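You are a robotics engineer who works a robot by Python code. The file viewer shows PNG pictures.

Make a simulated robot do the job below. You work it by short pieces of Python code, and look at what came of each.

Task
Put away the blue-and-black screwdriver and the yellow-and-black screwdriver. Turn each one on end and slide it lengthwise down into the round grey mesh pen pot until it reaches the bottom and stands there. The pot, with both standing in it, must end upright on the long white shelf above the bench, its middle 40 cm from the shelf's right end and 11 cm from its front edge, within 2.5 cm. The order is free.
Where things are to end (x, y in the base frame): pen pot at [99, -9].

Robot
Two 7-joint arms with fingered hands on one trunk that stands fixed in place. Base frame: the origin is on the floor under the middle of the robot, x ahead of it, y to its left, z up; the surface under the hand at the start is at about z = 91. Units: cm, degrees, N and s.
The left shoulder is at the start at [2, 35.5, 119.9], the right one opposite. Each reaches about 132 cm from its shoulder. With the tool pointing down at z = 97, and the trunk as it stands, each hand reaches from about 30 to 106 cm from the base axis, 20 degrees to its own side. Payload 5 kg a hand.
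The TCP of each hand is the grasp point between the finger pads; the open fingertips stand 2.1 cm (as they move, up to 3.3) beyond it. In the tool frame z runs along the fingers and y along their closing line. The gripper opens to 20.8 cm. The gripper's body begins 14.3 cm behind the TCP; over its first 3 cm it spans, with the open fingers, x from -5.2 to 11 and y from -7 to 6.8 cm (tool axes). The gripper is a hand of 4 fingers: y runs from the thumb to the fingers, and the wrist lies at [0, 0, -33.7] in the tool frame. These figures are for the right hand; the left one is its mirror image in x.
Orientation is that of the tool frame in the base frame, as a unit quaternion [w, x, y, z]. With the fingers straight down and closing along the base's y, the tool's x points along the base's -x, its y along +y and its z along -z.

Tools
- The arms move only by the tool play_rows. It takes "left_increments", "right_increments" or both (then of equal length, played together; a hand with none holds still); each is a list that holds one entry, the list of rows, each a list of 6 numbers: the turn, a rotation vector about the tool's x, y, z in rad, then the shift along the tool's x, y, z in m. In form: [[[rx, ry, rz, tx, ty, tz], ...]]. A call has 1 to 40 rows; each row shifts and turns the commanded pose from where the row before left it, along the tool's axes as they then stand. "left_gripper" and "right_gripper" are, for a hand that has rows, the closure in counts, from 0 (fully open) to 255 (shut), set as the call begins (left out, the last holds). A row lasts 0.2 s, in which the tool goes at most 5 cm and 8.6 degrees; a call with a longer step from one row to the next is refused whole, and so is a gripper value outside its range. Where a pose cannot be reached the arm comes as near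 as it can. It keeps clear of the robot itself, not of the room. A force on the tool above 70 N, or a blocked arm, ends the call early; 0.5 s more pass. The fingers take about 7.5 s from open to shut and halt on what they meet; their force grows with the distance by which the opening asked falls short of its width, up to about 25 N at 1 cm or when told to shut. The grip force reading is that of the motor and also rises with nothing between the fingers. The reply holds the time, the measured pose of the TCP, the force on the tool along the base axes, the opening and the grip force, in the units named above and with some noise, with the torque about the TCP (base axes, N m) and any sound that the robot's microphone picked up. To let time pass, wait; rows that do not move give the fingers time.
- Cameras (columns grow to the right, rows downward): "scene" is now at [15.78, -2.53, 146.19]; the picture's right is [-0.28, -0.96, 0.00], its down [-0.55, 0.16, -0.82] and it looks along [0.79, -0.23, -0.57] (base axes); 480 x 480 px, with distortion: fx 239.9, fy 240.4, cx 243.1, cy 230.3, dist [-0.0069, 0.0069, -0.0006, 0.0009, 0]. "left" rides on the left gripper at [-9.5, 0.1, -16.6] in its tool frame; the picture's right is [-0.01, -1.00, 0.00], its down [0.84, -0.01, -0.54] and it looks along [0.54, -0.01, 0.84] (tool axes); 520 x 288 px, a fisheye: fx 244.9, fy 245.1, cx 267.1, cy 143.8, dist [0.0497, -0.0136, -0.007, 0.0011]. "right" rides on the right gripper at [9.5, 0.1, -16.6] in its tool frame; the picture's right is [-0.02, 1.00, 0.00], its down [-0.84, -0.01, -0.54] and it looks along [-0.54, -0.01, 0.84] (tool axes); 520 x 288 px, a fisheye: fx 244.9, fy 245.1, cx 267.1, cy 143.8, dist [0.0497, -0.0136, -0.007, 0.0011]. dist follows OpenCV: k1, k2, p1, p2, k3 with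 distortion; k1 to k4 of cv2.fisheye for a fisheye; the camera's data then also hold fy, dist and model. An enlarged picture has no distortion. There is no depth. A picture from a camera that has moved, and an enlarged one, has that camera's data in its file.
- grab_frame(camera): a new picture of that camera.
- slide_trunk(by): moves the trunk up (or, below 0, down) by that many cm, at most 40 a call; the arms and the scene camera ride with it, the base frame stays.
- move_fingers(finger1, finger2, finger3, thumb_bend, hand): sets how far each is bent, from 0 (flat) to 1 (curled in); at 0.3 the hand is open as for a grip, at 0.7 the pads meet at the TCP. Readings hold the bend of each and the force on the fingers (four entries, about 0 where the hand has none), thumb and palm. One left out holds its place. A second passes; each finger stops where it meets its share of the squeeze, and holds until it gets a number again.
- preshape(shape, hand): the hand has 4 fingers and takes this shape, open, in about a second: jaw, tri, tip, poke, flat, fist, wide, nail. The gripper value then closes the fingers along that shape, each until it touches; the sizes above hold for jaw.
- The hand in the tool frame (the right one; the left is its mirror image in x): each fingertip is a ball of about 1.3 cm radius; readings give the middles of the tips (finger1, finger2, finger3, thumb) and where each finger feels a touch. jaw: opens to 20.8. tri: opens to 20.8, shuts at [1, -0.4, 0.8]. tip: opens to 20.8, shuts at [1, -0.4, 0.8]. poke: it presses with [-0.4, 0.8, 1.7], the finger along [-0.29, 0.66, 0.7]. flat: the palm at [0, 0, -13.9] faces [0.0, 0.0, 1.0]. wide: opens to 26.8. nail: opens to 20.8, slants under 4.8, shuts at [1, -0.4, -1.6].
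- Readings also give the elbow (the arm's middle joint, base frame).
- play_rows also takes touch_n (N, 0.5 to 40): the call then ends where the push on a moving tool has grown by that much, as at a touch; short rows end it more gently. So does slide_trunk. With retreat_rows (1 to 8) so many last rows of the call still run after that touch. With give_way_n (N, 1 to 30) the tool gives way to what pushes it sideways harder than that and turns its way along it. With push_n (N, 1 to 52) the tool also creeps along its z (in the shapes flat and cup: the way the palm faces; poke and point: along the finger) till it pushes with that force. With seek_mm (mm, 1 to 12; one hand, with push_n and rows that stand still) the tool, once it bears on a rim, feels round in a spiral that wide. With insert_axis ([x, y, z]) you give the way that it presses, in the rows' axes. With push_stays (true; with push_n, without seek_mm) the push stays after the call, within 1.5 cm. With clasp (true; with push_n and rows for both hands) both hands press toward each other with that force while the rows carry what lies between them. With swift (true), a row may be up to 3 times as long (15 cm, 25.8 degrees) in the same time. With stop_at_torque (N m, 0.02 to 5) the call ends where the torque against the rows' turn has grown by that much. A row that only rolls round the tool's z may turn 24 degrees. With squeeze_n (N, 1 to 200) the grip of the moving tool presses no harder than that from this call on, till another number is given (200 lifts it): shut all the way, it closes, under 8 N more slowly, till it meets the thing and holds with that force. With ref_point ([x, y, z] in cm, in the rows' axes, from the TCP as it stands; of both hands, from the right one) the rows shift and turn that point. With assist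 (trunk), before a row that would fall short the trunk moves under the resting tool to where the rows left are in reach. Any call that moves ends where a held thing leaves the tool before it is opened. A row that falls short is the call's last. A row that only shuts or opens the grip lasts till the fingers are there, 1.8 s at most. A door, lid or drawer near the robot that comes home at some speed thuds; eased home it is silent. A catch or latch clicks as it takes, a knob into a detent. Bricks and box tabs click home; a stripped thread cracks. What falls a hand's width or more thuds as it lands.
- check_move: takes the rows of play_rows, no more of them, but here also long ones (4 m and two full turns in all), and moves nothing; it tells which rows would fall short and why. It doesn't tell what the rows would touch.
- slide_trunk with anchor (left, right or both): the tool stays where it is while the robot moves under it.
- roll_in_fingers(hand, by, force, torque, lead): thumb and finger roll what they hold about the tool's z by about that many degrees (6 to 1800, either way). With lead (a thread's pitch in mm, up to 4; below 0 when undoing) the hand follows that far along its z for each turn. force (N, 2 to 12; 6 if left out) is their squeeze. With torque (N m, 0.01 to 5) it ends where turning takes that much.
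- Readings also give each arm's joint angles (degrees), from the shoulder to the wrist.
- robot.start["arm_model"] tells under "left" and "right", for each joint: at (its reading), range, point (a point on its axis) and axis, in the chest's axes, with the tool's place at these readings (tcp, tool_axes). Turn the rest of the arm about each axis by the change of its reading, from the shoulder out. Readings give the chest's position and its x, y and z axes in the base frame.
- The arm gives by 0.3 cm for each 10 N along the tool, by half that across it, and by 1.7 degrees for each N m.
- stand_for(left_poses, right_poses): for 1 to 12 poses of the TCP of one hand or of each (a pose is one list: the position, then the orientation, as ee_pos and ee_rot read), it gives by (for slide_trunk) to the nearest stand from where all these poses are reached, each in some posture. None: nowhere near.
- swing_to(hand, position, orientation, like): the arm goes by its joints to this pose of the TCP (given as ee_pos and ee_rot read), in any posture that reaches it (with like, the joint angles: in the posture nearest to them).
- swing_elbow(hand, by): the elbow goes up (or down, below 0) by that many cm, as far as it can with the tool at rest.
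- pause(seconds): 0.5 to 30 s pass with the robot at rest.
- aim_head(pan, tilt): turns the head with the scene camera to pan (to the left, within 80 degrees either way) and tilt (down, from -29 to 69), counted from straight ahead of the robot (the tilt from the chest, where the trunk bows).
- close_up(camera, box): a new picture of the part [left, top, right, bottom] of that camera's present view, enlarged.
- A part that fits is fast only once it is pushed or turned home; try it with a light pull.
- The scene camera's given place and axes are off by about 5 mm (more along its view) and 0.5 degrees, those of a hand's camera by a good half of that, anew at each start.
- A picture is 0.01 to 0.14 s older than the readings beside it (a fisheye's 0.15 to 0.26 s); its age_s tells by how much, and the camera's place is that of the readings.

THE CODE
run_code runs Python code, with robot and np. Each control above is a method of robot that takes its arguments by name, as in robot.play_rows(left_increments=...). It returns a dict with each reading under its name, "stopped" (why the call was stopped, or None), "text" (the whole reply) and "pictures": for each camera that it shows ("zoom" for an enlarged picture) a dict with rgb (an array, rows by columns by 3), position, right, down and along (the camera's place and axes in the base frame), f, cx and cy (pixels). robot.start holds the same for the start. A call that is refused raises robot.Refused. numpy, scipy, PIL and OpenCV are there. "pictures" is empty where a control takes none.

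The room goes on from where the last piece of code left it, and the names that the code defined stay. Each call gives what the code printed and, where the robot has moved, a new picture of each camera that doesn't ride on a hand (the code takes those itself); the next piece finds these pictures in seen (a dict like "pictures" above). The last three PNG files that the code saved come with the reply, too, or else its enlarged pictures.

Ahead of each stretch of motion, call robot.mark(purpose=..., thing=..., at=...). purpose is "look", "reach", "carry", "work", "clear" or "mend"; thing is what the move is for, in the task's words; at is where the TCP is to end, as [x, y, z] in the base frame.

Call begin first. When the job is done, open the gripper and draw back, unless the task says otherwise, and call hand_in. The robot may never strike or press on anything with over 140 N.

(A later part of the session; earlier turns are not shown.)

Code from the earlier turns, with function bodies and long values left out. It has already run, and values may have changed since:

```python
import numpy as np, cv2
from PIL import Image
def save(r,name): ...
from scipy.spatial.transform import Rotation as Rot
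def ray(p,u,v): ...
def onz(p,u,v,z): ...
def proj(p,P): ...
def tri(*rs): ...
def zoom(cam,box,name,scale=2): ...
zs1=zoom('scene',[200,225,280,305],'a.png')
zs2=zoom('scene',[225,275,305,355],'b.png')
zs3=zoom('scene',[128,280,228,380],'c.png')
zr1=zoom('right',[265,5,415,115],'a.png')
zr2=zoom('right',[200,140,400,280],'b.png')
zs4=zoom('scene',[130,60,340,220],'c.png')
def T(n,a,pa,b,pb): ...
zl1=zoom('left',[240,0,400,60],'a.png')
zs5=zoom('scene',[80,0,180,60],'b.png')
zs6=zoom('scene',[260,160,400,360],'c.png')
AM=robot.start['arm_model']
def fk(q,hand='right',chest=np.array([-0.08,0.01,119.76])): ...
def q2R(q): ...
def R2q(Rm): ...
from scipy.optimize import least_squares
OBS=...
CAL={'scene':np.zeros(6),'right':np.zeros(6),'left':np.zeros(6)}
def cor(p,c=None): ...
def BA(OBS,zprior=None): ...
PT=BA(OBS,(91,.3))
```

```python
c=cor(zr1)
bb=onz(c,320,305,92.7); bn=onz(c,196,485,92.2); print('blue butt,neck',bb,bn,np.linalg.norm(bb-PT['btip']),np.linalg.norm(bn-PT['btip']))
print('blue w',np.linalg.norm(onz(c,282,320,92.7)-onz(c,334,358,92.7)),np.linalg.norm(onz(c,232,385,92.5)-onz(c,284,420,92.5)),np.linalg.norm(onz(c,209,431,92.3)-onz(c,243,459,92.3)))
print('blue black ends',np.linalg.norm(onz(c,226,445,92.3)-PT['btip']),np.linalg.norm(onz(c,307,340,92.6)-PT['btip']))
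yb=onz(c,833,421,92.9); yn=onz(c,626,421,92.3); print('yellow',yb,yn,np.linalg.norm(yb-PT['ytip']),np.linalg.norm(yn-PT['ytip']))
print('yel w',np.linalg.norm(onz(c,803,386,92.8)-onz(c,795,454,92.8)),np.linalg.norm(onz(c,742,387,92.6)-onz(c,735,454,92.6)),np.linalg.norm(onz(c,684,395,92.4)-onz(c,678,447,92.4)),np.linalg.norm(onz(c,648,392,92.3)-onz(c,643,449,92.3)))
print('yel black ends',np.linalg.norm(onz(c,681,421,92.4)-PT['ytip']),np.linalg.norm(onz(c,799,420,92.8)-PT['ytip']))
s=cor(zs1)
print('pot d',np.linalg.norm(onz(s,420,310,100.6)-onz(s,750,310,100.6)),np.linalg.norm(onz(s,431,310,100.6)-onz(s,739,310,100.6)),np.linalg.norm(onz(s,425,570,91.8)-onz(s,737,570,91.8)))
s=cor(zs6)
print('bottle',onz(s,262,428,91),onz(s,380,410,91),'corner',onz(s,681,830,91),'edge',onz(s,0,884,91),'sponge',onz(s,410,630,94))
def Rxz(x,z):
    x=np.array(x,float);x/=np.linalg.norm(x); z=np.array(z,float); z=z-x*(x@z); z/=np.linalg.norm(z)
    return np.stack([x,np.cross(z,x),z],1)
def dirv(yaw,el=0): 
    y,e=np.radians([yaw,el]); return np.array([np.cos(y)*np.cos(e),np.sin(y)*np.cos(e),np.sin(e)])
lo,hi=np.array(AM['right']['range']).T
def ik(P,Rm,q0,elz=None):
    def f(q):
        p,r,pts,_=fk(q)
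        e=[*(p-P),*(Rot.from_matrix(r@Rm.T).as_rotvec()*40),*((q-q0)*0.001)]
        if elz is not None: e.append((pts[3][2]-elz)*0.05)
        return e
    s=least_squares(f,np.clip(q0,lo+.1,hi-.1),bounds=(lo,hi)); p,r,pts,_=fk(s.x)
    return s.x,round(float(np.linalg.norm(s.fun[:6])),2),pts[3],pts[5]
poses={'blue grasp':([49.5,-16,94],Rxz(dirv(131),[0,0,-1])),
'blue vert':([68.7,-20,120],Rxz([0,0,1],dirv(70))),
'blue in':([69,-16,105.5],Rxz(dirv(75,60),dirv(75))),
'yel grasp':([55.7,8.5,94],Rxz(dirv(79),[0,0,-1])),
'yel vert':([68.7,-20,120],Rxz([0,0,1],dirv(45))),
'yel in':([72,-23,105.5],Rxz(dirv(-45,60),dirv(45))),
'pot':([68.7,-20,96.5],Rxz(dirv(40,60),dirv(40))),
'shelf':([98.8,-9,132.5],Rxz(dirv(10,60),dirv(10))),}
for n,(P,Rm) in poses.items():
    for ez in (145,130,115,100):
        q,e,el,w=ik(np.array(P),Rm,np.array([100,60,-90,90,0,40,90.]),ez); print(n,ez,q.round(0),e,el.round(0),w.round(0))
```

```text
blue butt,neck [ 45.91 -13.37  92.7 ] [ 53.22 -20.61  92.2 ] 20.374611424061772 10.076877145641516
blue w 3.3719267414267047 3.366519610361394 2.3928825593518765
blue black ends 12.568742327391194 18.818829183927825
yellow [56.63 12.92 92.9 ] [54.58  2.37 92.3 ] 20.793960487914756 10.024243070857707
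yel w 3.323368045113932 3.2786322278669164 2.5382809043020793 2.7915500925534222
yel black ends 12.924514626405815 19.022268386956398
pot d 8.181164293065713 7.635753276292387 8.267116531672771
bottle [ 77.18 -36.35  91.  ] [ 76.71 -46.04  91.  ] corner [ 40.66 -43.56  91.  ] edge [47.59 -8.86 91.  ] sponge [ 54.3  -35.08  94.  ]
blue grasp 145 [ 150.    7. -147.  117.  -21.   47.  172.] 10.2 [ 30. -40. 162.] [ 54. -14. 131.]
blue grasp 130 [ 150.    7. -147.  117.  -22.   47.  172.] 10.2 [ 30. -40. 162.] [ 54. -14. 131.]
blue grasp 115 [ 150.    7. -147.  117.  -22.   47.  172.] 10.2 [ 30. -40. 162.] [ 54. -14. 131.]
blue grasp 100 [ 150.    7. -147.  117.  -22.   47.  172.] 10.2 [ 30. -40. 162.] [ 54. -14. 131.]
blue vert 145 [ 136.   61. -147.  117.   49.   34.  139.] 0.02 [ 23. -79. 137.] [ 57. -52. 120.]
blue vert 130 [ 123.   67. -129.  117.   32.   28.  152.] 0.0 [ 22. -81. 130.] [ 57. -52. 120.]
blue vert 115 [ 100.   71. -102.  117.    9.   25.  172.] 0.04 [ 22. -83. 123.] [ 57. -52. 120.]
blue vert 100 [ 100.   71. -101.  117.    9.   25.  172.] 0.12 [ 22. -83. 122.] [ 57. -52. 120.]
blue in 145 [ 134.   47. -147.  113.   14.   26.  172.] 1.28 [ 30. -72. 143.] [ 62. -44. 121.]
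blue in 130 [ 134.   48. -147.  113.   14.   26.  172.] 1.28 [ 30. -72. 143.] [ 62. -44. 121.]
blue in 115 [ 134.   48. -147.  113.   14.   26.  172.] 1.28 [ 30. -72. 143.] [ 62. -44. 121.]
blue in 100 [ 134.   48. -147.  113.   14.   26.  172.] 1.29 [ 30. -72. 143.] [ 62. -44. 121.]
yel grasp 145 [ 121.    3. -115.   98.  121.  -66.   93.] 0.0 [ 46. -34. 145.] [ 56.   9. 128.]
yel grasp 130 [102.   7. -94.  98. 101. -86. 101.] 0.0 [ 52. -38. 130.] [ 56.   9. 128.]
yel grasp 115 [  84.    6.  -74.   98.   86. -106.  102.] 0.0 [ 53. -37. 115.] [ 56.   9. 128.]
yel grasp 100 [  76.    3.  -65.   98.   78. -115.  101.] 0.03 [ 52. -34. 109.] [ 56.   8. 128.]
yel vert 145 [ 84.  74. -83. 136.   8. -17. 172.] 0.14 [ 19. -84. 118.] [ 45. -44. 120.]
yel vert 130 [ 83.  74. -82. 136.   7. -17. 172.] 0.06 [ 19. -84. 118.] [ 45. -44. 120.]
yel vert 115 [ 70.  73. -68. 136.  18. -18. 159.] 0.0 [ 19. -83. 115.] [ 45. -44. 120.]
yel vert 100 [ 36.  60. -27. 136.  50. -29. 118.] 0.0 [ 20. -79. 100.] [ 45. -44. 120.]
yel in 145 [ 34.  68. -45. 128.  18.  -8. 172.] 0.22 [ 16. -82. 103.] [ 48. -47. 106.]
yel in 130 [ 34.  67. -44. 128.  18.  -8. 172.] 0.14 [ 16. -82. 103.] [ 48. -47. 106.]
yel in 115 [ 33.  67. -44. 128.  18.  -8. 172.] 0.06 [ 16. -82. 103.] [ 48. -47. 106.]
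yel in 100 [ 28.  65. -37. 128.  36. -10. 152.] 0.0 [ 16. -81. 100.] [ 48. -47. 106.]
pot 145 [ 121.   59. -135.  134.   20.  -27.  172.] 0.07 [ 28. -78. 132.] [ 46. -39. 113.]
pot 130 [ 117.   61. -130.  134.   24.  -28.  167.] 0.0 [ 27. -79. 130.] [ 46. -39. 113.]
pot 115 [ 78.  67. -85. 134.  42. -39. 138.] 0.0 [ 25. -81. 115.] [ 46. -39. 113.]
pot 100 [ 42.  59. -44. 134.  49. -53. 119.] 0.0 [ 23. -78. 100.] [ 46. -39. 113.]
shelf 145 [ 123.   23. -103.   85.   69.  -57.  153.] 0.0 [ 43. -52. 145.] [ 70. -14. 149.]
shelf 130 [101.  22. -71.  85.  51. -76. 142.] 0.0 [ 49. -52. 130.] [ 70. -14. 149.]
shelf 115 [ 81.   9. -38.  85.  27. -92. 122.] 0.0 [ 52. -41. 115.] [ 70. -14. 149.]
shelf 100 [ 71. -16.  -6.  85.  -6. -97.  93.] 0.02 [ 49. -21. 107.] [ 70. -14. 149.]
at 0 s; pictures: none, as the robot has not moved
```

```python
def allik(P,Rm,hand='right',q3s=(-140,-120,-100,-80,-60,-40,-20)):
    out=[]; W=np.array(P)-33.72*Rm[:,2]
    for q3 in q3s:
        best=None
        for g in ([130,30,100],[60,50,110],[10,30,110]):
            s=least_squares(lambda x: fk([x[0],x[1],q3,x[2],0,0,0],hand)[2][5]-W,g,bounds=([-66,-23,2],[170,147,144]))
            if s.cost<1e-3: best=s.x;break
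        if best is None: continue
        a=[best[0],best[1],q3,best[2]]
        for g in ([0,50,100],[100,50,-50],[-100,50,0]):
            s=least_squares(lambda x: Rot.from_matrix(fk([*a,*x],hand)[1]@Rm.T).as_rotvec(),g)
            if s.cost<1e-5: break
        w=s.x; wr=lambda v:(v+180)%360-180
        w=wr(w)
        if w[1]<0: w=wr(np.array([w[0]+180,-w[1],w[2]+180]))
        w2=wr(np.array([w[0]+180,-w[1],w[2]+180]))
        ok=lambda w: abs(w[0])<164 and abs(w[1])<115 and abs(w[2])<172
        print('  ',np.round(a),'el',fk([*a,*w],hand)[2][3].round(0),'A',w.round(0),'ok' if ok(w) else '--','B',w2.round(0),'ok' if ok(w2) else '--')
poses['blue grasp rev']=([49.5,-16,94],Rxz(dirv(-46),[0,0,-1]))
poses['blue grasp']=([49.5,-16,94],Rxz(dirv(134),[0,0,-1]))
for n,(P,Rm) in poses.items():
    print(n); allik(P,Rm)
```

```text
blue grasp
   [ 144.   17. -140.  125.] el [ 33. -48. 158.] A [ -50.   47. -157.] ok B [130. -47.  23.] ok
   [ 127.   30. -120.  125.] el [ 40. -58. 146.] A [ -68.   66. -143.] ok B [112. -66.  37.] ok
   [ 109.   36. -100.  125.] el [ 43. -62. 133.] A [ -77.   82. -137.] ok B [103. -82.  43.] ok
   [ 90.  36. -80. 125.] el [ 45. -62. 121.] A [ -84.   98. -135.] ok B [ 96. -98.  45.] ok
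   [ 72.  30. -60. 125.] el [ 46. -58. 107.] A [ -91.  116. -134.] -- B [  89. -116.   46.] --
   [ 55.  17. -40. 125.] el [ 44. -48.  93.] A [-104.  138. -138.] -- B [  76. -138.   42.] --
   [ 40. -10. -20. 125.] el [ 36. -26.  83.] A [-159.  164.  178.] -- B [  21. -164.   -2.] --
blue vert
   [ 131.   64. -140.  117.] el [ 22. -80. 134.] A [ 42.  31. 144.] ok B [-138.  -31.  -36.] ok
   [ 116.   69. -120.  117.] el [ 22. -82. 127.] A [ 24.  26. 159.] ok B [-156.  -26.  -21.] ok
   [  99.   71. -100.  117.] el [ 22. -83. 122.] A [  8.  25. 173.] -- B [-172.  -25.   -7.] --
   [ 82.  71. -80. 117.] el [ 22. -83. 118.] A [  -8.   25. -173.] -- B [172. -25.   7.] --
   [ 65.  69. -60. 117.] el [ 22. -82. 112.] A [ -25.   26. -158.] ok B [155. -26.  22.] ok
   [ 49.  64. -40. 117.] el [ 22. -80. 106.] A [ -42.   31. -143.] ok B [138. -31.  37.] ok
   [ 37.  52. -20. 117.] el [ 24. -75.  96.] A [ -62.   43. -129.] ok B [118. -43.  51.] ok
blue in
   [ 131.   52. -140.  113.] el [ 29. -74. 140.] A [  -4.   26. -171.] ok B [176. -26.   9.] --
   [ 116.   59. -120.  113.] el [ 29. -77. 131.] A [ -33.   30. -147.] ok B [147. -30.  33.] ok
   [ 101.   61. -100.  113.] el [ 29. -79. 124.] A [ -49.   35. -134.] ok B [131. -35.  46.] ok
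   [ 84.  61. -80. 113.] el [ 29. -79. 118.] A [ -60.   42. -126.] ok B [120. -42.  54.] ok
   [ 69.  59. -60. 113.] el [ 30. -77. 111.] A [ -69.   50. -121.] ok B [111. -50.  59.] ok
   [ 54.  52. -40. 113.] el [ 31. -74. 102.] A [ -78.   62. -117.] ok B [102. -62.  63.] ok
   [ 43.  38. -20. 113.] el [ 32. -66.  92.] A [ -89.   79. -114.] ok B [ 91. -79.  66.] ok
yel grasp
   [ 144.  -15. -140.   98.] el [ 33. -20. 157.] A [ -17.   47. -116.] ok B [163. -47.  64.] ok
   [ 126.   -0. -120.   98.] el [ 44. -32. 148.] A [-53.  61. -91.] ok B [127. -61.  89.] ok
   [ 108.    7. -100.   98.] el [ 51. -38. 135.] A [-73.  80. -81.] ok B [107. -80.  99.] ok
   [ 89.   7. -80.  98.] el [ 53. -38. 120.] A [-90. 100. -78.] ok B [  90. -100.  102.] ok
   [ 71.  -0. -60.  98.] el [ 51. -32. 105.] A [-108.  121.  -81.] -- B [  72. -121.   99.] --
   [ 53. -15. -40.  98.] el [ 42. -20.  93.] A [-141.  142. -100.] -- B [  39. -142.   80.] --
yel vert
   [ 134.   67. -140.  136.] el [ 20. -82. 133.] A [140.  23.  48.] ok B [ -40.  -23. -132.] ok
   [ 117.   72. -120.  136.] el [ 19. -83. 127.] A [157.  19.  28.] ok B [ -23.  -19. -152.] ok
   [  99.   74. -100.  136.] el [ 19. -83. 122.] A [173.  17.   9.] -- B [  -7.  -17. -171.] ok
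   [ 81.  74. -80. 136.] el [ 19. -83. 118.] A [-171.   17.  -10.] -- B [  9. -17. 170.] ok
   [ 63.  72. -60. 136.] el [ 20. -83. 113.] A [-155.   19.  -28.] ok B [ 25. -19. 152.] ok
   [ 46.  67. -40. 136.] el [ 20. -81. 106.] A [-140.   23.  -48.] ok B [ 40. -23. 132.] ok
   [ 32.  55. -20. 136.] el [ 21. -76.  96.] A [-126.   35.  -69.] ok B [ 54. -35. 111.] ok
yel in
   [ 116.   66. -140.  128.] el [ 24. -81. 127.] A [112.  30.  93.] ok B [-68. -30. -87.] ok
   [  99.   71. -120.  128.] el [ 22. -83. 121.] A [115.  23.  86.] ok B [-65. -23. -94.] ok
   [  82.   73. -100.  128.] el [ 20. -83. 116.] A [121.  17.  77.] ok B [ -59.  -17. -103.] ok
   [ 64.  73. -80. 128.] el [ 19. -83. 112.] A [131.  13.  64.] ok B [ -49.  -13. -116.] ok
   [ 46.  71. -60. 128.] el [ 17. -83. 108.] A [155.   9.  37.] ok B [ -25.   -9. -143.] ok
   [ 30.  66. -40. 128.] el [ 16. -81. 101.] A [-152.    9.  -20.] ok B [ 28.  -9. 160.] ok
   [ 16.  54. -20. 128.] el [ 14. -76.  91.] A [-117.   20.  -61.] ok B [ 63. -20. 119.] ok
pot
   [ 125.   57. -140.  134.] el [ 28. -77. 134.] A [-166.   26.    0.] -- B [  14.  -26. -180.] --
   [ 108.   64. -120.  134.] el [ 27. -80. 126.] A [-150.   31.  -22.] ok B [ 30. -31. 158.] ok
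   [  91.   66. -100.  134.] el [ 26. -81. 119.] A [-142.   35.  -35.] ok B [ 38. -35. 145.] ok
   [ 73.  66. -80. 134.] el [ 25. -81. 113.] A [-137.   40.  -45.] ok B [ 43. -40. 135.] ok
   [ 55.  64. -60. 134.] el [ 24. -80. 107.] A [-133.   46.  -53.] ok B [ 47. -46. 127.] ok
   [ 39.  57. -40. 134.] el [ 23. -77.  98.] A [-131.   55.  -63.] ok B [ 49. -55. 117.] ok
   [ 25.  41. -20. 134.] el [ 22. -68.  86.] A [-130.   70.  -78.] ok B [ 50. -70. 102.] ok
shelf
   [ 145.   10. -140.   85.] el [ 33. -42. 159.] A [-88.  31. -20.] ok B [ 92. -31. 160.] ok
   [ 133.   19. -120.   85.] el [ 39. -49. 152.] A [-102.   46.  -22.] ok B [ 78. -46. 158.] ok
   [ 120.   24. -100.   85.] el [ 44. -53. 143.] A [-113.   59.  -28.] ok B [ 67. -59. 152.] ok
   [107.  24. -80.  85.] el [ 48. -53. 134.] A [-124.   71.  -35.] ok B [ 56. -71. 145.] ok
   [ 94.  19. -60.  85.] el [ 51. -49. 125.] A [-136.   82.  -44.] ok B [ 44. -82. 136.] ok
   [ 82.  10. -40.  85.] el [ 52. -42. 116.] A [-151.   91.  -56.] ok B [ 29. -91. 124.] ok
   [ 74.  -4. -20.  85.] el [ 52. -31. 109.] A [-171.   97.  -73.] -- B [  9. -97. 107.] ok
blue grasp rev
   [ 144.   17. -140.  125.] el [ 33. -48. 158.] A [-50.  47.  23.] ok B [ 130.  -47. -157.] ok
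   [ 127.   30. -120.  125.] el [ 40. -58. 146.] A [-68.  66.  37.] ok B [ 112.  -66. -143.] ok
   [ 109.   36. -100.  125.] el [ 43. -62. 133.] A [-77.  82.  43.] ok B [ 103.  -82. -137.] ok
   [ 90.  36. -80. 125.] el [ 45. -62. 121.] A [-84.  98.  45.] ok B [  96.  -98. -135.] ok
   [ 72.  30. -60. 125.] el [ 46. -58. 107.] A [-91. 116.  46.] -- B [  89. -116. -134.] --
   [ 55.  17. -40. 125.] el [ 44. -48.  93.] A [-104.  138.   42.] -- B [  76. -138. -138.] --
   [ 40. -10. -20. 125.] el [ 36. -26.  83.] A [-159.  164.   -2.] -- B [  21. -164.  178.] --
at 0 s; pictures: none, as the robot has not moved
```

```python
from scipy.interpolate import CubicSpline, PchipInterpolator
from scipy.spatial.transform import RotationSpline, Slerp
last=robot.start
CMD=[np.array(last['right_ee_pos'],float),q2R(last['right_ee_rot'])]
def meas(r=None):
    r=r or last; return np.array(r['right_ee_pos'],float),q2R(r['right_ee_rot'])
def path(wps,v=3.5,w=6.5,n=None,start=None,ramp=.25):
    W=[start or CMD]+list(wps)
    P=np.array([a[0] for a in W],float); Rs=Rot.from_matrix([a[1] for a in W])
    d=[max(np.hypot(np.linalg.norm(P[i+1]-P[i])/v,np.degrees((Rs[i].inv()*Rs[i+1]).magnitude())/w),1e-3) for i in range(len(W)-1)]
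    s=np.r_[0,np.cumsum(d)]
    fp=PchipInterpolator(s,P)
    Q=Rs.as_quat()
    for i in range(1,len(Q)):
        if Q[i]@Q[i-1]<0: Q[i]*=-1
    fq=PchipInterpolator(s,Q); fr=lambda u: Rot.from_quat(fq(u))
    u=np.linspace(0,s[-1],600); pp=fp(u); rr=fr(u)
    c=np.r_[0,np.cumsum(np.maximum(np.linalg.norm(np.diff(pp,axis=0),axis=1)/v,np.degrees((rr[:-1].inv()*rr[1:]).magnitude())/w)+1e-9)]
    N=n or max(2,int(np.ceil(c[-1]/(1-ramp))))
    t=(np.arange(N)+.5)/N; sp=np.minimum(1,np.minimum(t,1-t)/max(ramp,1e-6)); e=np.cumsum(sp)/sp.sum()
    uu=np.interp(e*c[-1],c,u)
    return [(p,r) for p,r in zip(fp(uu),fr(uu).as_matrix())]
def rows(ps,start=None):
    p0,R0=start or CMD; out=[]
    for p,r in ps:
        out.append([*map(float,Rot.from_matrix(R0.T@r).as_rotvec()),*map(float,R0.T@(p-p0)/100)]); p0,R0=p,r
    return out
def show(r):
    print('t',r['t'],'stopped',r['stopped'])
    for k in r:
        if k.startswith('right_'): print('  ',k[6:],r[k])
    if 'sound' in r['text']: print([l for l in r['text'].split('\n') if 'sound' in l])
def play(ps,**kw):
    global last,CMD
    last=robot.play_rows(right_increments=[rows(ps)],**kw); show(last)
    p,r=meas(); print('   err',p-ps[-1][0],np.degrees(Rot.from_matrix(r@ps[-1][1].T).as_rotvec()))
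    CMD=[ps[-1][0].copy(),ps[-1][1].copy()] if not last['stopped'] else [p,r]
    return last
def check(ps): print(len(ps),robot.check_move(right_increments=[rows(ps)])['text'])
Rb=Rxz(dirv(-46.1),[0,0,-1]); Gb=np.array([48.9,-16.5,94.0])
ps=path([(Gb+[0,0,10],Rb)]); check(ps)
Ri=Rxz(-dirv(-5,70),dirv(72)); Ry=Rxz(dirv(-101.3),[0,0,-1])
check([ps[10],ps[20],ps[-1],(Gb,Rb),(Gb+[0,0,10],Rb),(np.array([70,-20,120.]),Rxz([0,0,-1],dirv(72))),(np.array([73.2,-20.4,106.5]),Ri),(np.array([71,-26,110]),Ri),(np.array([55,-15,115]),Rxz(dirv(-105,-45),dirv(75))),(np.array([55.7,8.5,104]),Ry),(np.array([55.7,8.5,94]),Ry)])
```

```text
30 every row is in reach
right fingertips at the last pose, as now bent (base frame): [[42.5, -26.7, 103.1], [38.5, -22.5, 103.1], [55.2, -6.4, 103.1], [59.3, -10.6, 103.2]]
11 every row is in reach
right fingertips at the last pose, as now bent (base frame): [[43.7, 7.9, 93.1], [44.8, 13.6, 93.1], [67.6, 9.0, 93.1], [66.5, 3.2, 93.2]]
at 0 s; pictures: scene
```

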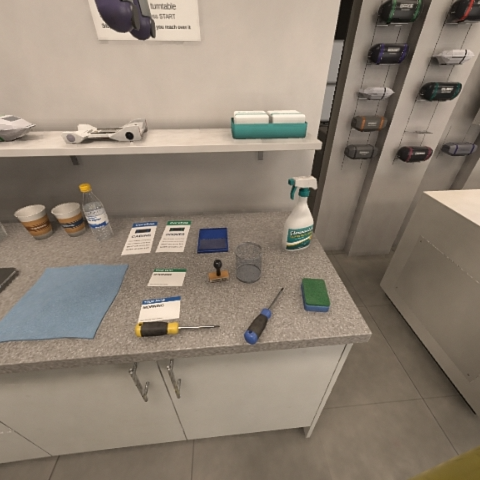

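```python
robot.mark(purpose='reach',thing='blue-and-black screwdriver',at=[48.9,-16.5,94.0])
ps=path([(Gb+[0,0,8],Rb)])
play(ps,right_gripper=178)
def grab(cam,name=None,scale=2):
    p=dict(robot.grab_frame(camera=cam)['pictures'][cam]); p['cam']=cam
    im=Image.fromarray(p['rgb']); im=im.resize((im.width*scale,im.height*scale),Image.BICUBIC)
    p['f']*=scale;p['fy']*=scale;p['cx']=(p['cx']+.5)*scale-.5;p['cy']=(p['cy']+.5)*scale-.5;p['rgb']=np.array(im)
    if name: im.save(name)
    return p
_z=zoom
def zoom(cam,box,name,scale=2):
    z=_z(cam,box,name,scale); z['cam']=cam; return z
r2=grab('right','a.png'); s2=grab('scene','b.png')
```

```text
t 6.4 stopped None
   ee_pos [48.77, -16.53, 101.84]
   ee_rot [0.002, 0.921, -0.39, -0.003]
   wrist_force [-0.1, -0.2, 1.1]
   moment [0.0, 0.01, 0.02]
   gripper_width 6.12
   gripper_force 0.1
   shape jaw
   bend [0.58, 0.58, 0.58, 0.58]
   finger forces [0.0, 0.1, 0.1, 0.1, 0.0, 0.0]
   fingertips [[2.92, 4.43, 0.84], [-2.87, 4.38, 0.95], [-2.96, -4.39, 0.86], [3.06, -4.35, 0.8]]
   joint angles [121.9, 35.7, -104.7, 123.6, -65.7, 80.3, 38.4]
   elbow [39.52, -61.99, 141.86]
   err [-0.13 -0.03 -0.16] [-0.08  0.41  0.2 ]
at 6 s; pictures: scene, a.png, b.png
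```

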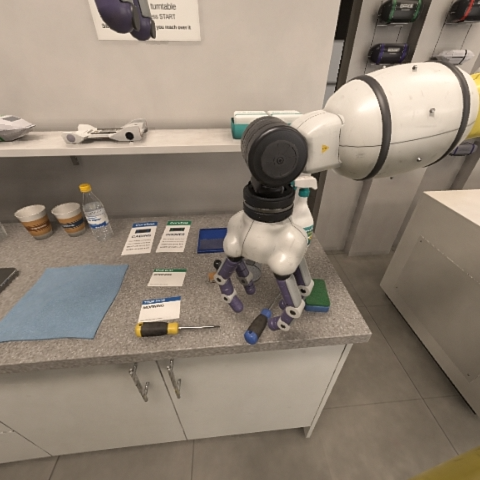

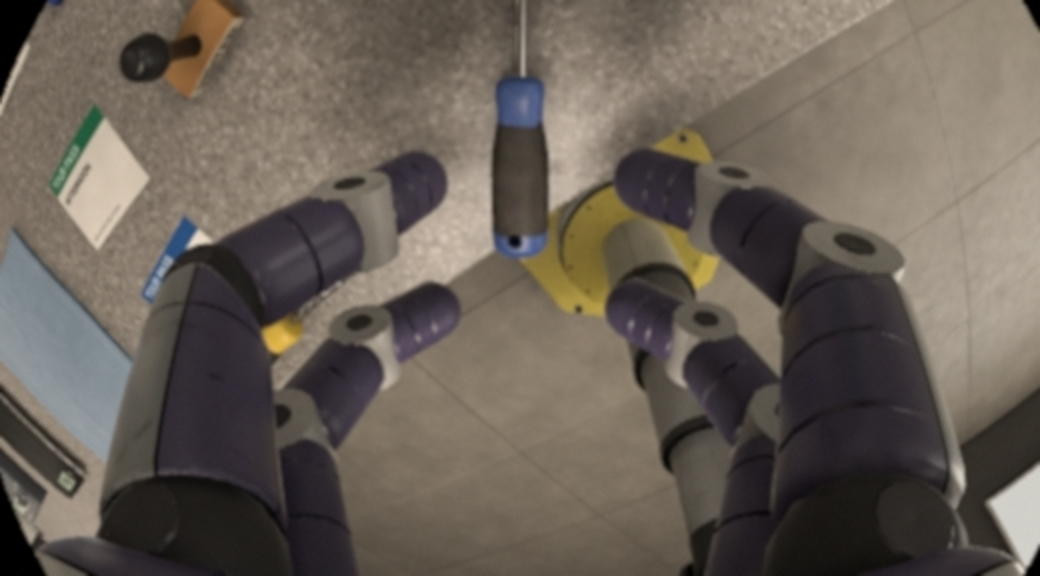

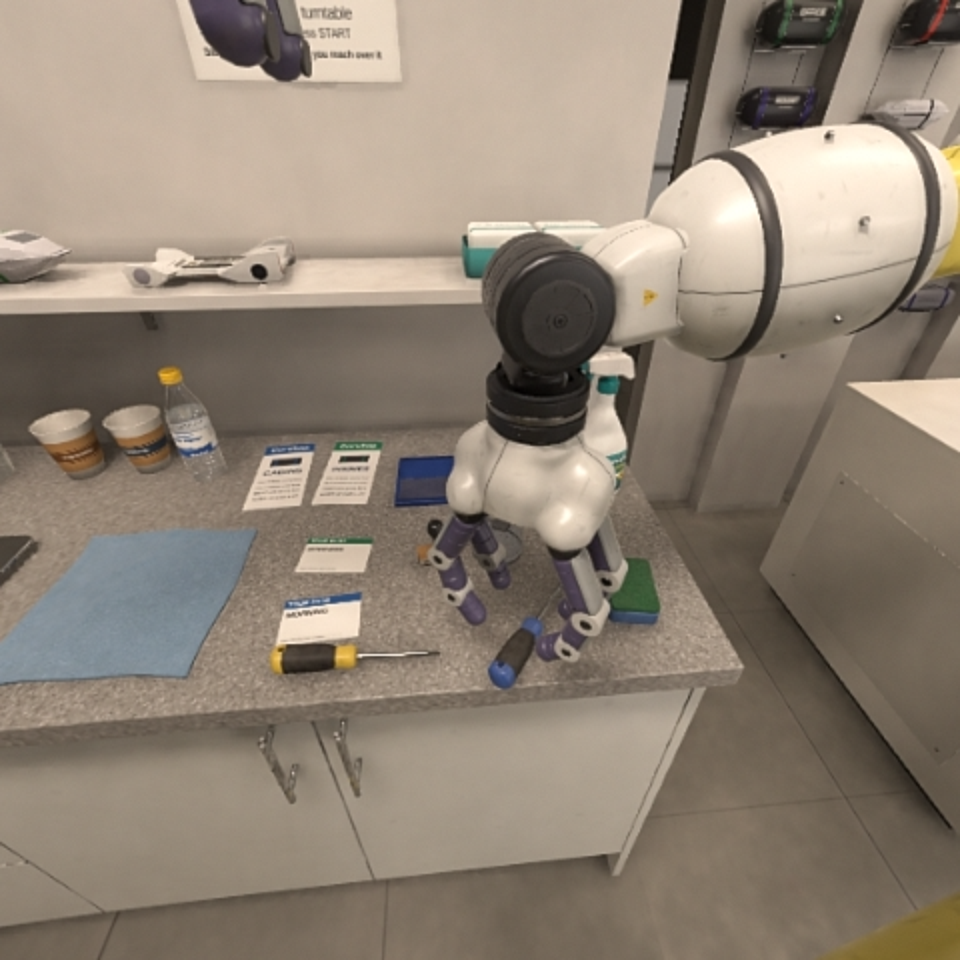

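```python
zr3=zoom('right',[160,0,360,110],'a.png')
zr4=zoom('right',[10,0,200,110],'b.png')
zs7=zoom('scene',[200,200,340,350],'c.png')
print(zs7['position'],last['chest position'])
```

```text
[ 15.79  -2.52 146.23] [-0.06, 0.02, 119.8]
at 6 s; pictures: a.png, b.png, c.png
```

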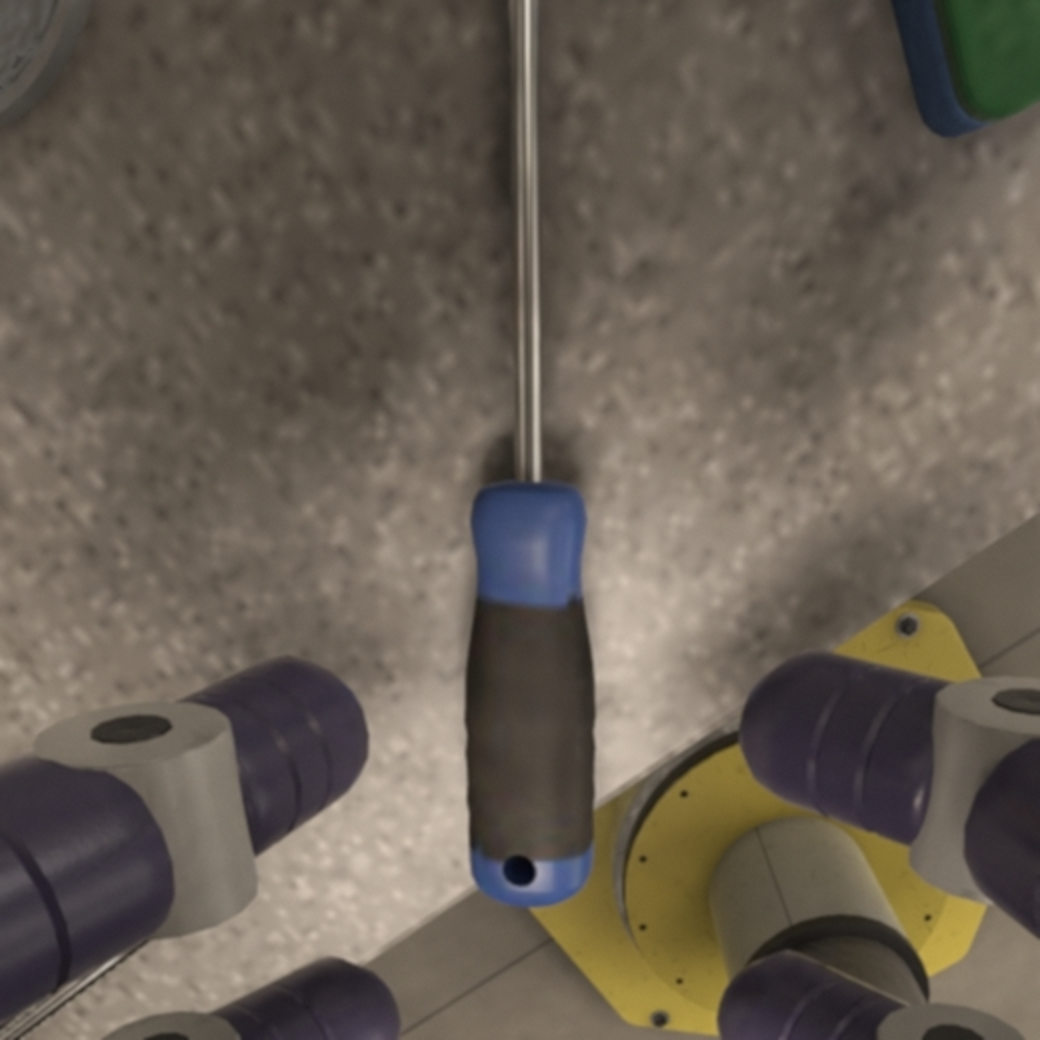

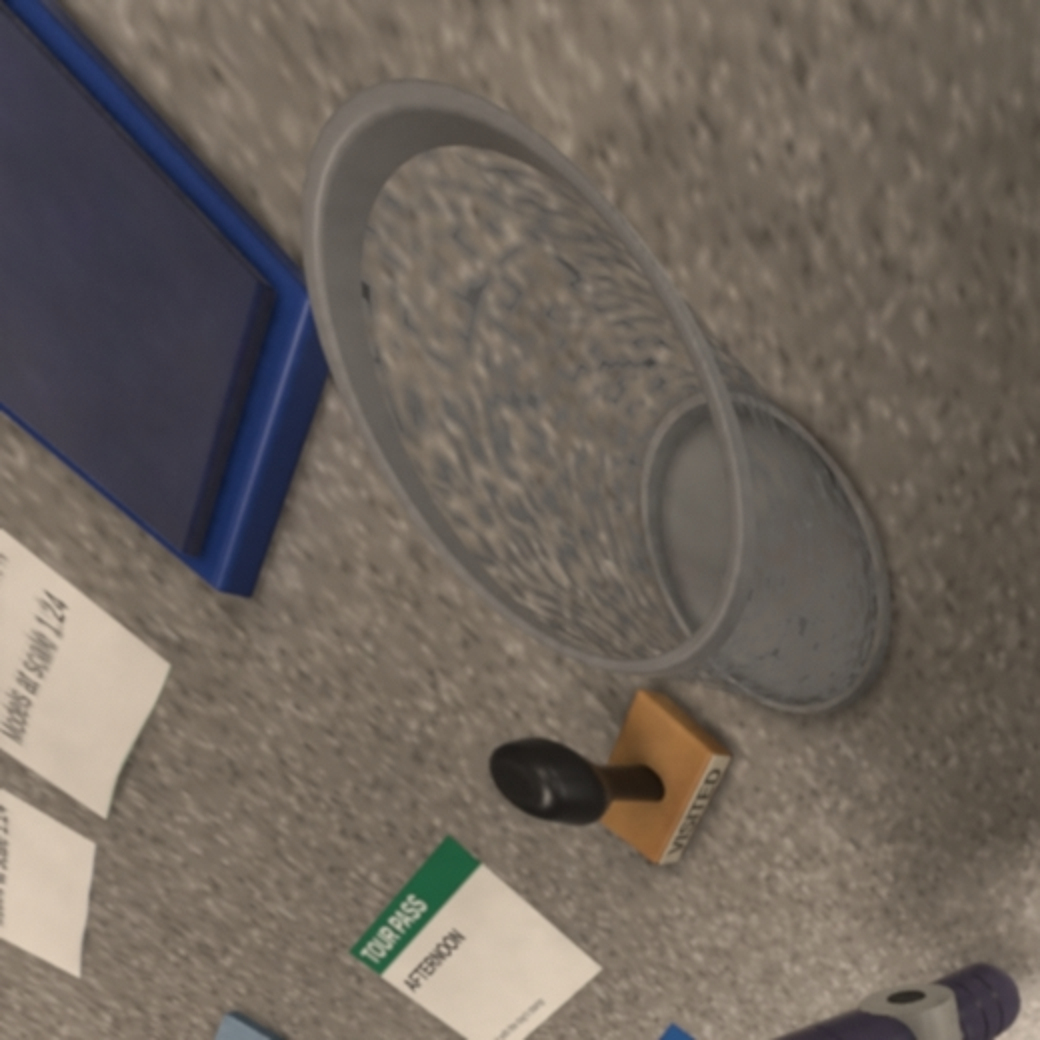

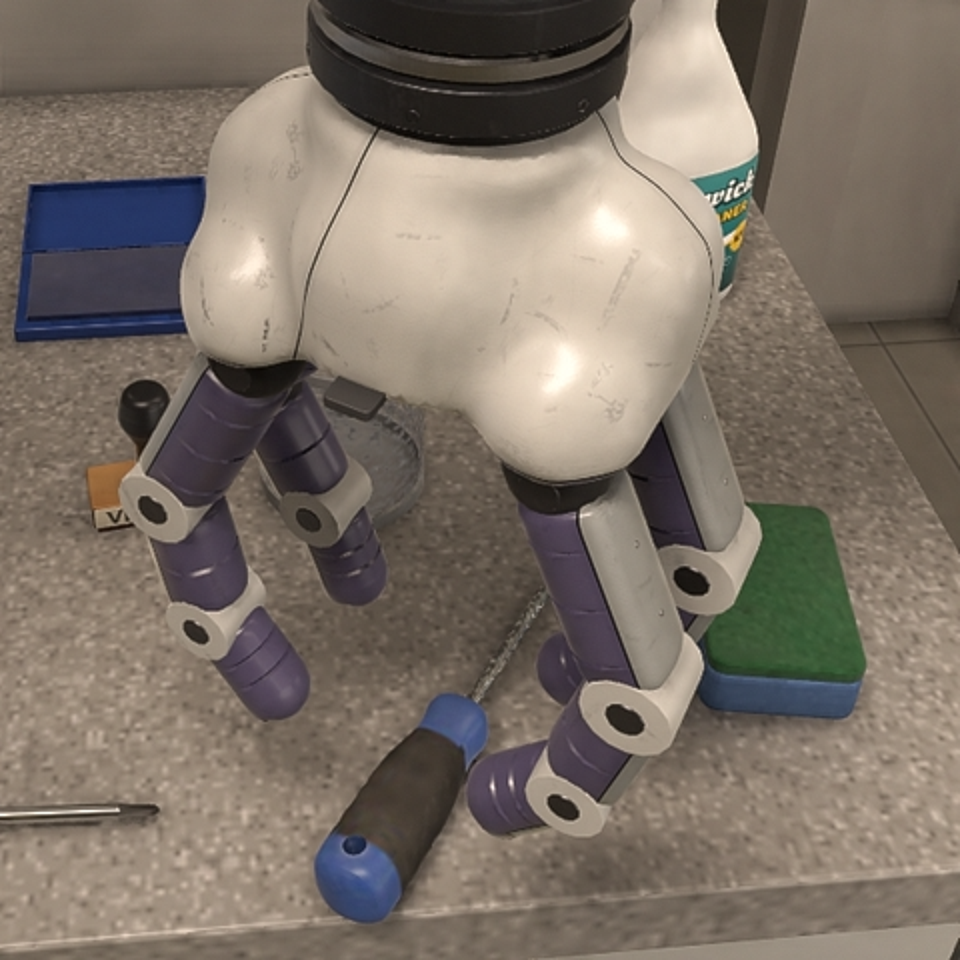

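```python
OBS['bhole'].append((zr3,(519,870)))
OBS['c2BR'].append((zr4,(602,968)))
OBS['c2BL'].append((r2,(98,249)))
OBS['cTR'].append((r2,(186,216)))
OBS['stFR']=[(zs1,(345,617)),(zr4,(729,756))]
OBS['stBR']=[(zs1,(326,541)),(zr4,(642,691))]
OBS['stFL']=[(zs1,(113,652)),(zr4,(659,863))]
OBS['padFR']=[(zs1,(339,319)),(zr4,(329,372))]
for k in ('pottop','potbot','yend','stamp','nozzle'): OBS.pop(k,None)
PT=BA(OBS,(91,.3))
for n in PT: print(n,PT[n])
def circfit(obs,x0):
    def f(x): return [np.linalg.norm(onz(cor(p),*uv,x[2])[:2]-x[:2])-x[3] for p,l in obs for uv in l]
    s=least_squares(f,x0); print('circle',s.x,'res',np.round(s.fun,2)); return s.x
top=circfit([(zr4,[(316,230),(330,140),(410,97),(500,120),(600,205),(680,315),(722,420),(741,530),(725,620),(630,667),(540,627),(450,548),(380,440),(332,330)]),(zs1,[(425,310),(585,209),(744,310),(585,413),(470,380),(700,380),(470,240),(700,240)])],[68.7,-20,100.6,4])
bot=circfit([(zr4,[(645,500),(665,420),(740,396),(820,450),(880,570),(868,660),(800,707),(740,688),(675,610)]),(zs1,[(430,570),(732,570),(581,674),(480,648),(690,643)])],[68.7,-20,91.8,4])
c=cor(zr3); P0,Rm0=meas()
tl=lambda X: Rm0.T@(X-P0)
for n,uv,z in (('shaft top',(524,0),91.7),('neck',(529,483),92.2),('black start',(529,598),92.35),('black end',(532,850),92.65),('butt',(532,903),92.9)):
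    X=onz(c,*uv,z); print(n,X,tl(X))
X,e=tri(ray(cor(zs7),196,631),ray(cor(r2),357,322)); 
def onx(p,u,v,x):
    o,d=ray(cor(p),u,v); o=tl(o); d=Rm0.T@d; return o+d*(x-o[0])/d[0]
print(onx(zs7,196,631,-4.4),onx(zs7,150,510,-4.5),onx(zs7,562,807,-4.4),onx(zs7,625,718,-4.5),onx(zr3,130,729,4.4),onx(r2,357,322,-1.4),onx(r2,851,242,4.5))
print('tips seen',onx(zr3,295,735,2.9),onx(zr3,815,730,2.9),onx(zs7,272,683,-2.9),onx(zs7,507,795,-2.9),onx(zs7,355,573,2.9))
```

```text
cost 46.54514288249822 zt 91.12666508400204 +- 0.19569590549532753
scene [ 0.72  0.07 -0.19  0.2   0.27  0.13]
right [-0.07 -0.01 -0.01 -0.   -0.11 -0.41]
left [-0.   -0.13 -0.01 -0.1  -0.01  0.08]
cTL [66.93 11.99 91.13]
cTR [65.63  1.55 91.13]
cBR [58.33  2.4  91.12]
cBL [59.61 12.85 91.12]
c2BL [72.35 10.95 91.12]
c2BR [69.5   0.9  91.13]
cdr [106.63  -5.69  91.13]
ytip [52.6  -7.39 91.52]
yhole [56.56 11.29 94.14]
btip [ 60.05 -28.03  91.6 ]
bhole [ 47.45 -13.81  93.98]
shelfc [ 80.56 -46.2  127.41]
shelfl [ 80.82 -46.35 125.35]
stFR [ 67.55 -13.59  92.64]
stBR [ 70.67 -13.5   92.89]
stFL [68.23 -7.49 92.72]
padFR [ 78.82 -15.54  94.24]
circle [ 69.03 -20.   100.65   3.96] res [ 0.05  0.1  -0.02 -0.05 -0.11 -0.05 -0.08 -0.02  0.08  0.04 -0.1  -0.05 -0.09  0.02 -0.    0.05  0.04  0.09  0.04 -0.   -0.04  0.11]
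circle [ 69.02 -19.96  91.92   4.03] res [ 0.01  0.04 -0.04 -0.1   0.01 -0.13 -0.05  0.09  0.03 -0.11  0.09  0.03  0.03  0.09]
shaft top [ 58.94 -26.58  91.7 ] [14.33 -0.37 10.08]
neck [ 53.29 -20.52  92.2 ] [ 6.05 -0.53  9.61]
black start [ 51.62 -18.68  92.35] [ 3.56 -0.61  9.47]
black end [ 47.2  -13.94  92.65] [-2.91 -0.73  9.2 ]
butt [ 46.2  -12.85  92.9 ] [-4.39 -0.77  8.95]
[-4.4  -6.46 -2.36] [-4.5  -7.94 -7.46] [-4.4   6.91 -2.17] [-4.5   8.33 -7.45] [ 4.4  -6.16 -1.5 ] [-1.4  -7.04 -1.59] [ 4.5   8.84 -6.3 ]
tips seen [ 2.9  -4.74  2.26] [2.9  4.8  2.14] [-2.9  -4.38  0.69] [-2.9   4.65  0.71] [ 2.9  -4.18  0.49]
at 6 s; pictures: none, as the robot has not moved
```

```python
OBS.pop('padFR')
PT=BA(OBS,(91,.3))
def sphere_outline(p,C,r):
    d=C-p['position']; D=np.linalg.norm(d); d/=D; a=np.cross(d,[0.1,0.2,1]);a/=np.linalg.norm(a);b=np.cross(d,a)
    t=np.linspace(0,2*np.pi,60)[:,None]; rr=r*D/np.sqrt(D*D-r*r)
    return C+rr*(np.cos(t)*a+np.sin(t)*b)
def overlay(p,curves,name):
    im=p['rgb'].copy(); c=cor(p)
    for cu in curves:
        q=proj(c,cu); cv2.polylines(im,[np.round(q*8).astype(np.int32)],False,(0,255,0),1,cv2.LINE_AA,3)
    Image.fromarray(im).save(name)
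def circ(c,r):
    t=np.linspace(0,2*np.pi,80); return np.stack([c[0]+r*np.cos(t),c[1]+r*np.sin(t),c[2]+0*t],1)
tips=[P0+Rm0@np.array(t) for t in last['right_fingertips']]
overlay(zr3,[sphere_outline(cor(zr3),t,1.3) for t in tips],'a.png')
overlay(r2,[sphere_outline(cor(r2),t,1.3) for t in tips],'b.png')
overlay(zs7,[sphere_outline(cor(zs7),t,1.3) for t in tips],'c.png')
```

```text
cost 20.168352547525295 zt 90.9343450641108 +- 0.19795998141041968
scene [ 0.44  0.04 -0.04  0.14  0.18  0.24]
right [ 0.14  0.06  0.03 -0.05  0.05 -0.34]
left [-0.04 -0.22 -0.06 -0.14 -0.01  0.14]
at 6 s; pictures: a.png, b.png, c.png
```

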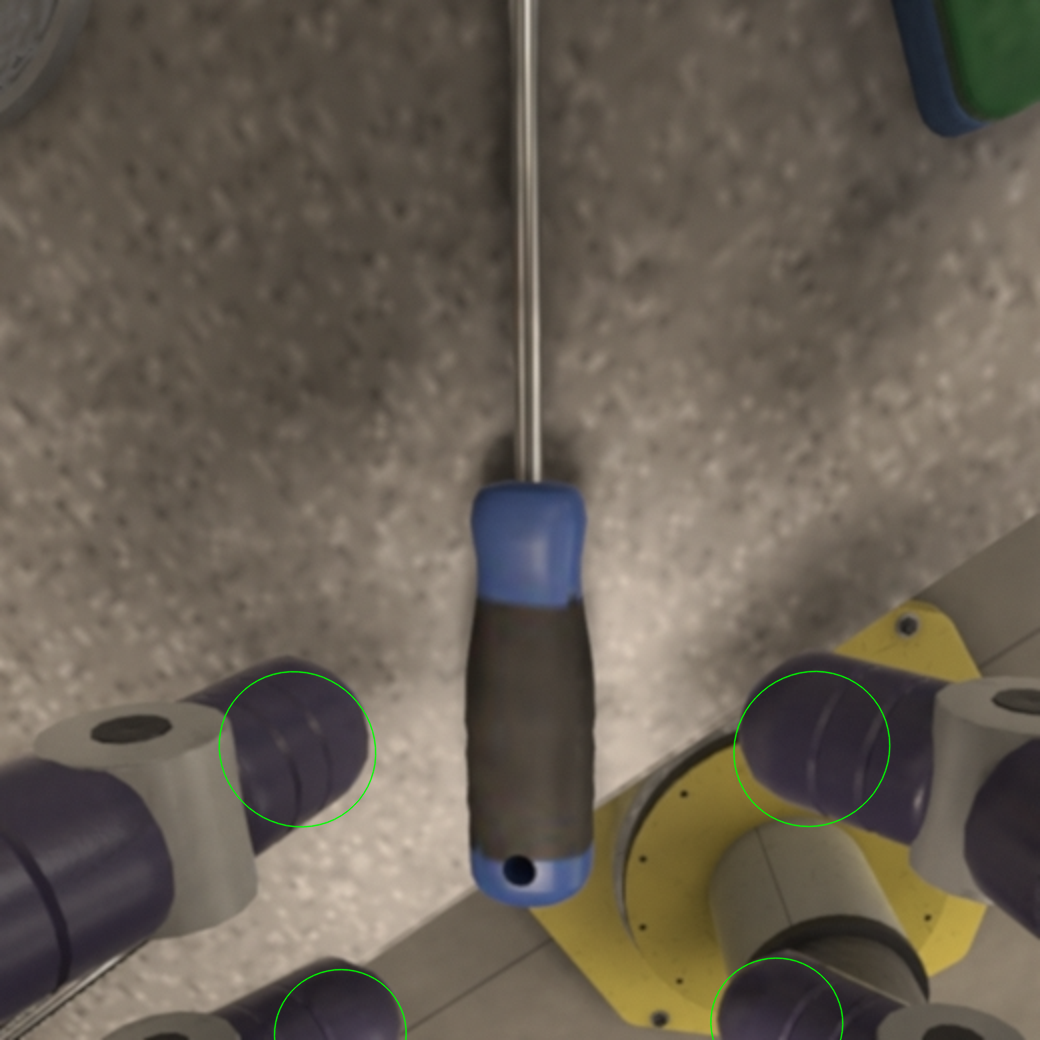

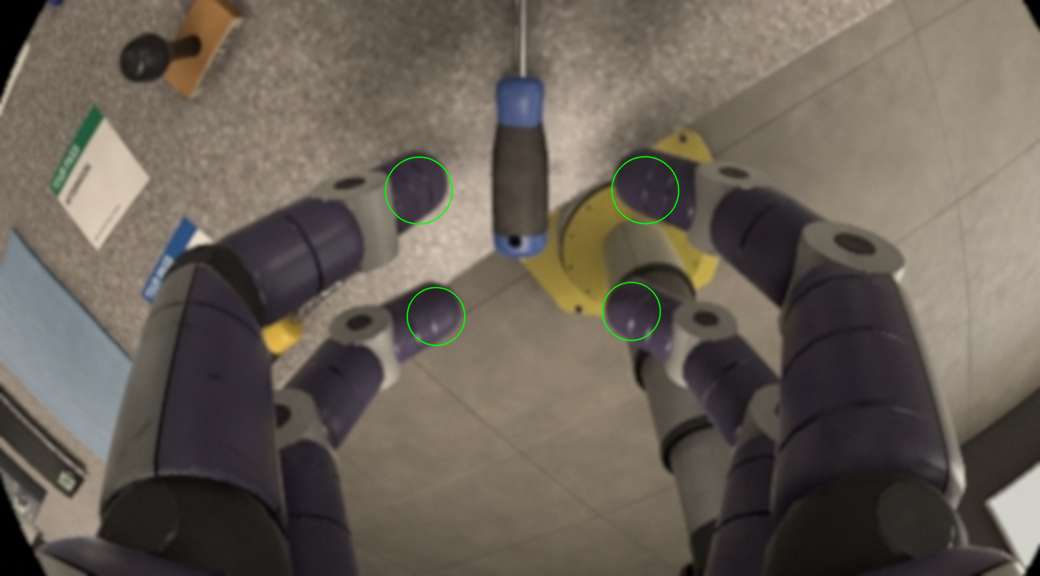

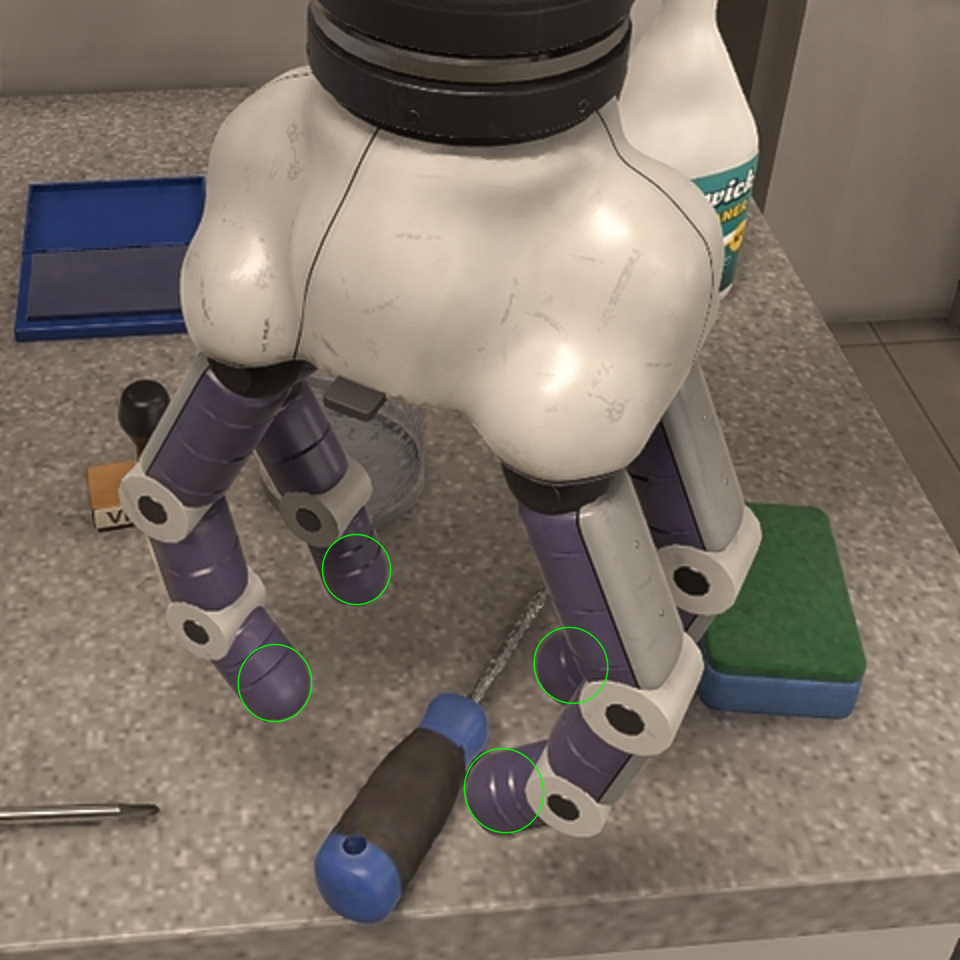

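```python
c=cor(zr3)
A=onz(c,529,598,92.35);B=onz(c,532,850,92.65);Cc=onz(c,524,0,91.7)
print(tl(A),tl(B),tl(Cc),tl(PT['btip']))
d=PT['btip']-B; yb_=np.degrees(np.arctan2(d[1],d[0])); d2=Cc-B; print(yb_,np.degrees(np.arctan2(d2[1],d2[0])))
G=(A+B)/2-0.15*dirv(yb_); G[2]=93.3; print(G)
Rb=Rxz(dirv(-47.3),[0,0,-1])
robot.mark(purpose='reach',thing='blue-and-black screwdriver',at=[float(v) for v in G])
play(path([(G+[0,0,4],Rb),(G+[0,0,1.2],Rb)],v=1.8))
play(path([(G+[0,0,-0.3],Rb)],v=0.25,ramp=0),touch_n=3)
```

```text
[ 3.48 -0.62  9.47] [-2.98 -0.73  9.2 ] [14.26 -0.38 10.08] [16.06 -0.2  10.51]
-47.52414350061874 -47.08213419823802
[ 49.26 -16.14  93.3 ]
t 8.1 stopped None
   ee_pos [49.28, -16.19, 94.46]
   ee_rot [0.0, 0.916, -0.401, 0.0]
   wrist_force [-0.2, 0.3, 0.3]
   moment [-0.03, -0.02, 0.01]
   gripper_width 6.14
   gripper_force 0.1
   shape jaw
   bend [0.58, 0.58, 0.58, 0.58]
   finger forces [0.0, 0.0, 0.1, 0.0, 0.0, 0.1]
   fingertips [[2.92, 4.43, 0.84], [-2.87, 4.38, 0.95], [-2.96, -4.39, 0.86], [2.99, -4.39, 0.77]]
   joint angles [117.5, 34.5, -109.0, 125.3, -72.8, 75.3, 42.2]
   elbow [41.71, -61.31, 139.0]
   err [ 0.02 -0.05 -0.04] [0.   0.   0.01]
t 9.9 stopped stopped in row 7 (right hand): the force on the tool changed by as much as was asked; the commanded pose now lies on the row's line, as far along as the tool got
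   ee_pos [49.19, -16.22, 93.42]
   ee_rot [0.0, 0.916, -0.401, 0.0]
   wrist_force [0.3, -0.2, 0.8]
   moment [0.01, -0.01, -0.02]
   gripper_width 6.16
   gripper_force 0.1
   shape jaw
   bend [0.58, 0.58, 0.58, 0.58]
   finger forces [0.5, 0.0, 0.4, 0.0, 0.0, 0.1]
   fingertips [[2.92, 4.43, 0.84], [-2.87, 4.38, 0.95], [-2.96, -4.39, 0.86], [2.99, -4.39, 0.77]]
   touch [[2.76, 4.28, 2.38], None, [-3.07, -4.31, 2.44], None]
   joint angles [116.7, 34.4, -109.4, 125.7, -74.0, 74.8, 42.7]
   elbow [41.8, -61.38, 138.39]
   err [-0.07 -0.08  0.42] [0.   0.   0.01]
at 10 s; pictures: scene
```

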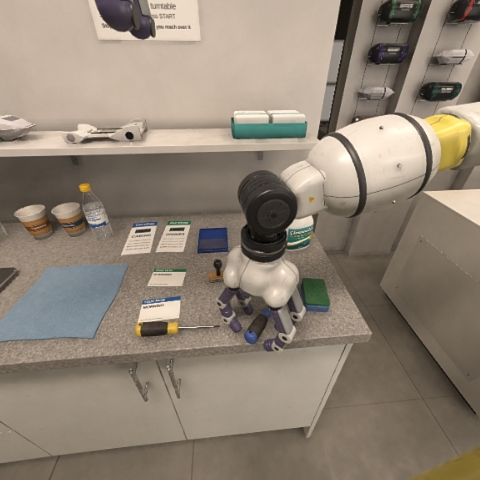

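```python
ps=[(CMD[0]+[0,0,0.04*min(1,(i+1)/3)],CMD[1]) for i in range(10)]
play(ps,right_gripper=255,squeeze_n=20)
r3=grab('right','a.png'); zs8=zoom('scene',[215,270,315,370],'b.png')
```

```text
t 13.9 stopped None
   ee_pos [49.2, -16.22, 93.38]
   ee_rot [0.0, 0.916, -0.401, 0.0]
   wrist_force [-0.1, 0.2, 0.3]
   mean force [-0.08, 0.05, -0.03]
   moment [0.09, 0.03, -0.04]
   gripper_width 2.08
   gripper_force 20.0
   shape jaw
   bend [0.66, 0.66, 0.67, 0.66]
   finger forces [17.3, 17.7, 17.2, 0.0, 18.2, 0.1]
   fingertips [[2.92, 2.42, 0.87], [-2.93, 2.2, 0.87], [-2.9, -2.27, 0.75], [3.0, -2.19, 0.76]]
   touch [[2.81, 1.42, 0.8], [-2.91, 1.27, 0.85], [-2.89, -1.11, 0.76], [2.83, -1.21, 0.78]]
   joint angles [116.7, 34.4, -109.4, 125.7, -74.0, 74.7, 42.6]
   elbow [41.67, -61.52, 138.41]
   err [ 0.01  0.   -0.08] [0. 0. 0.]
at 14 s; pictures: scene, a.png, b.png
```

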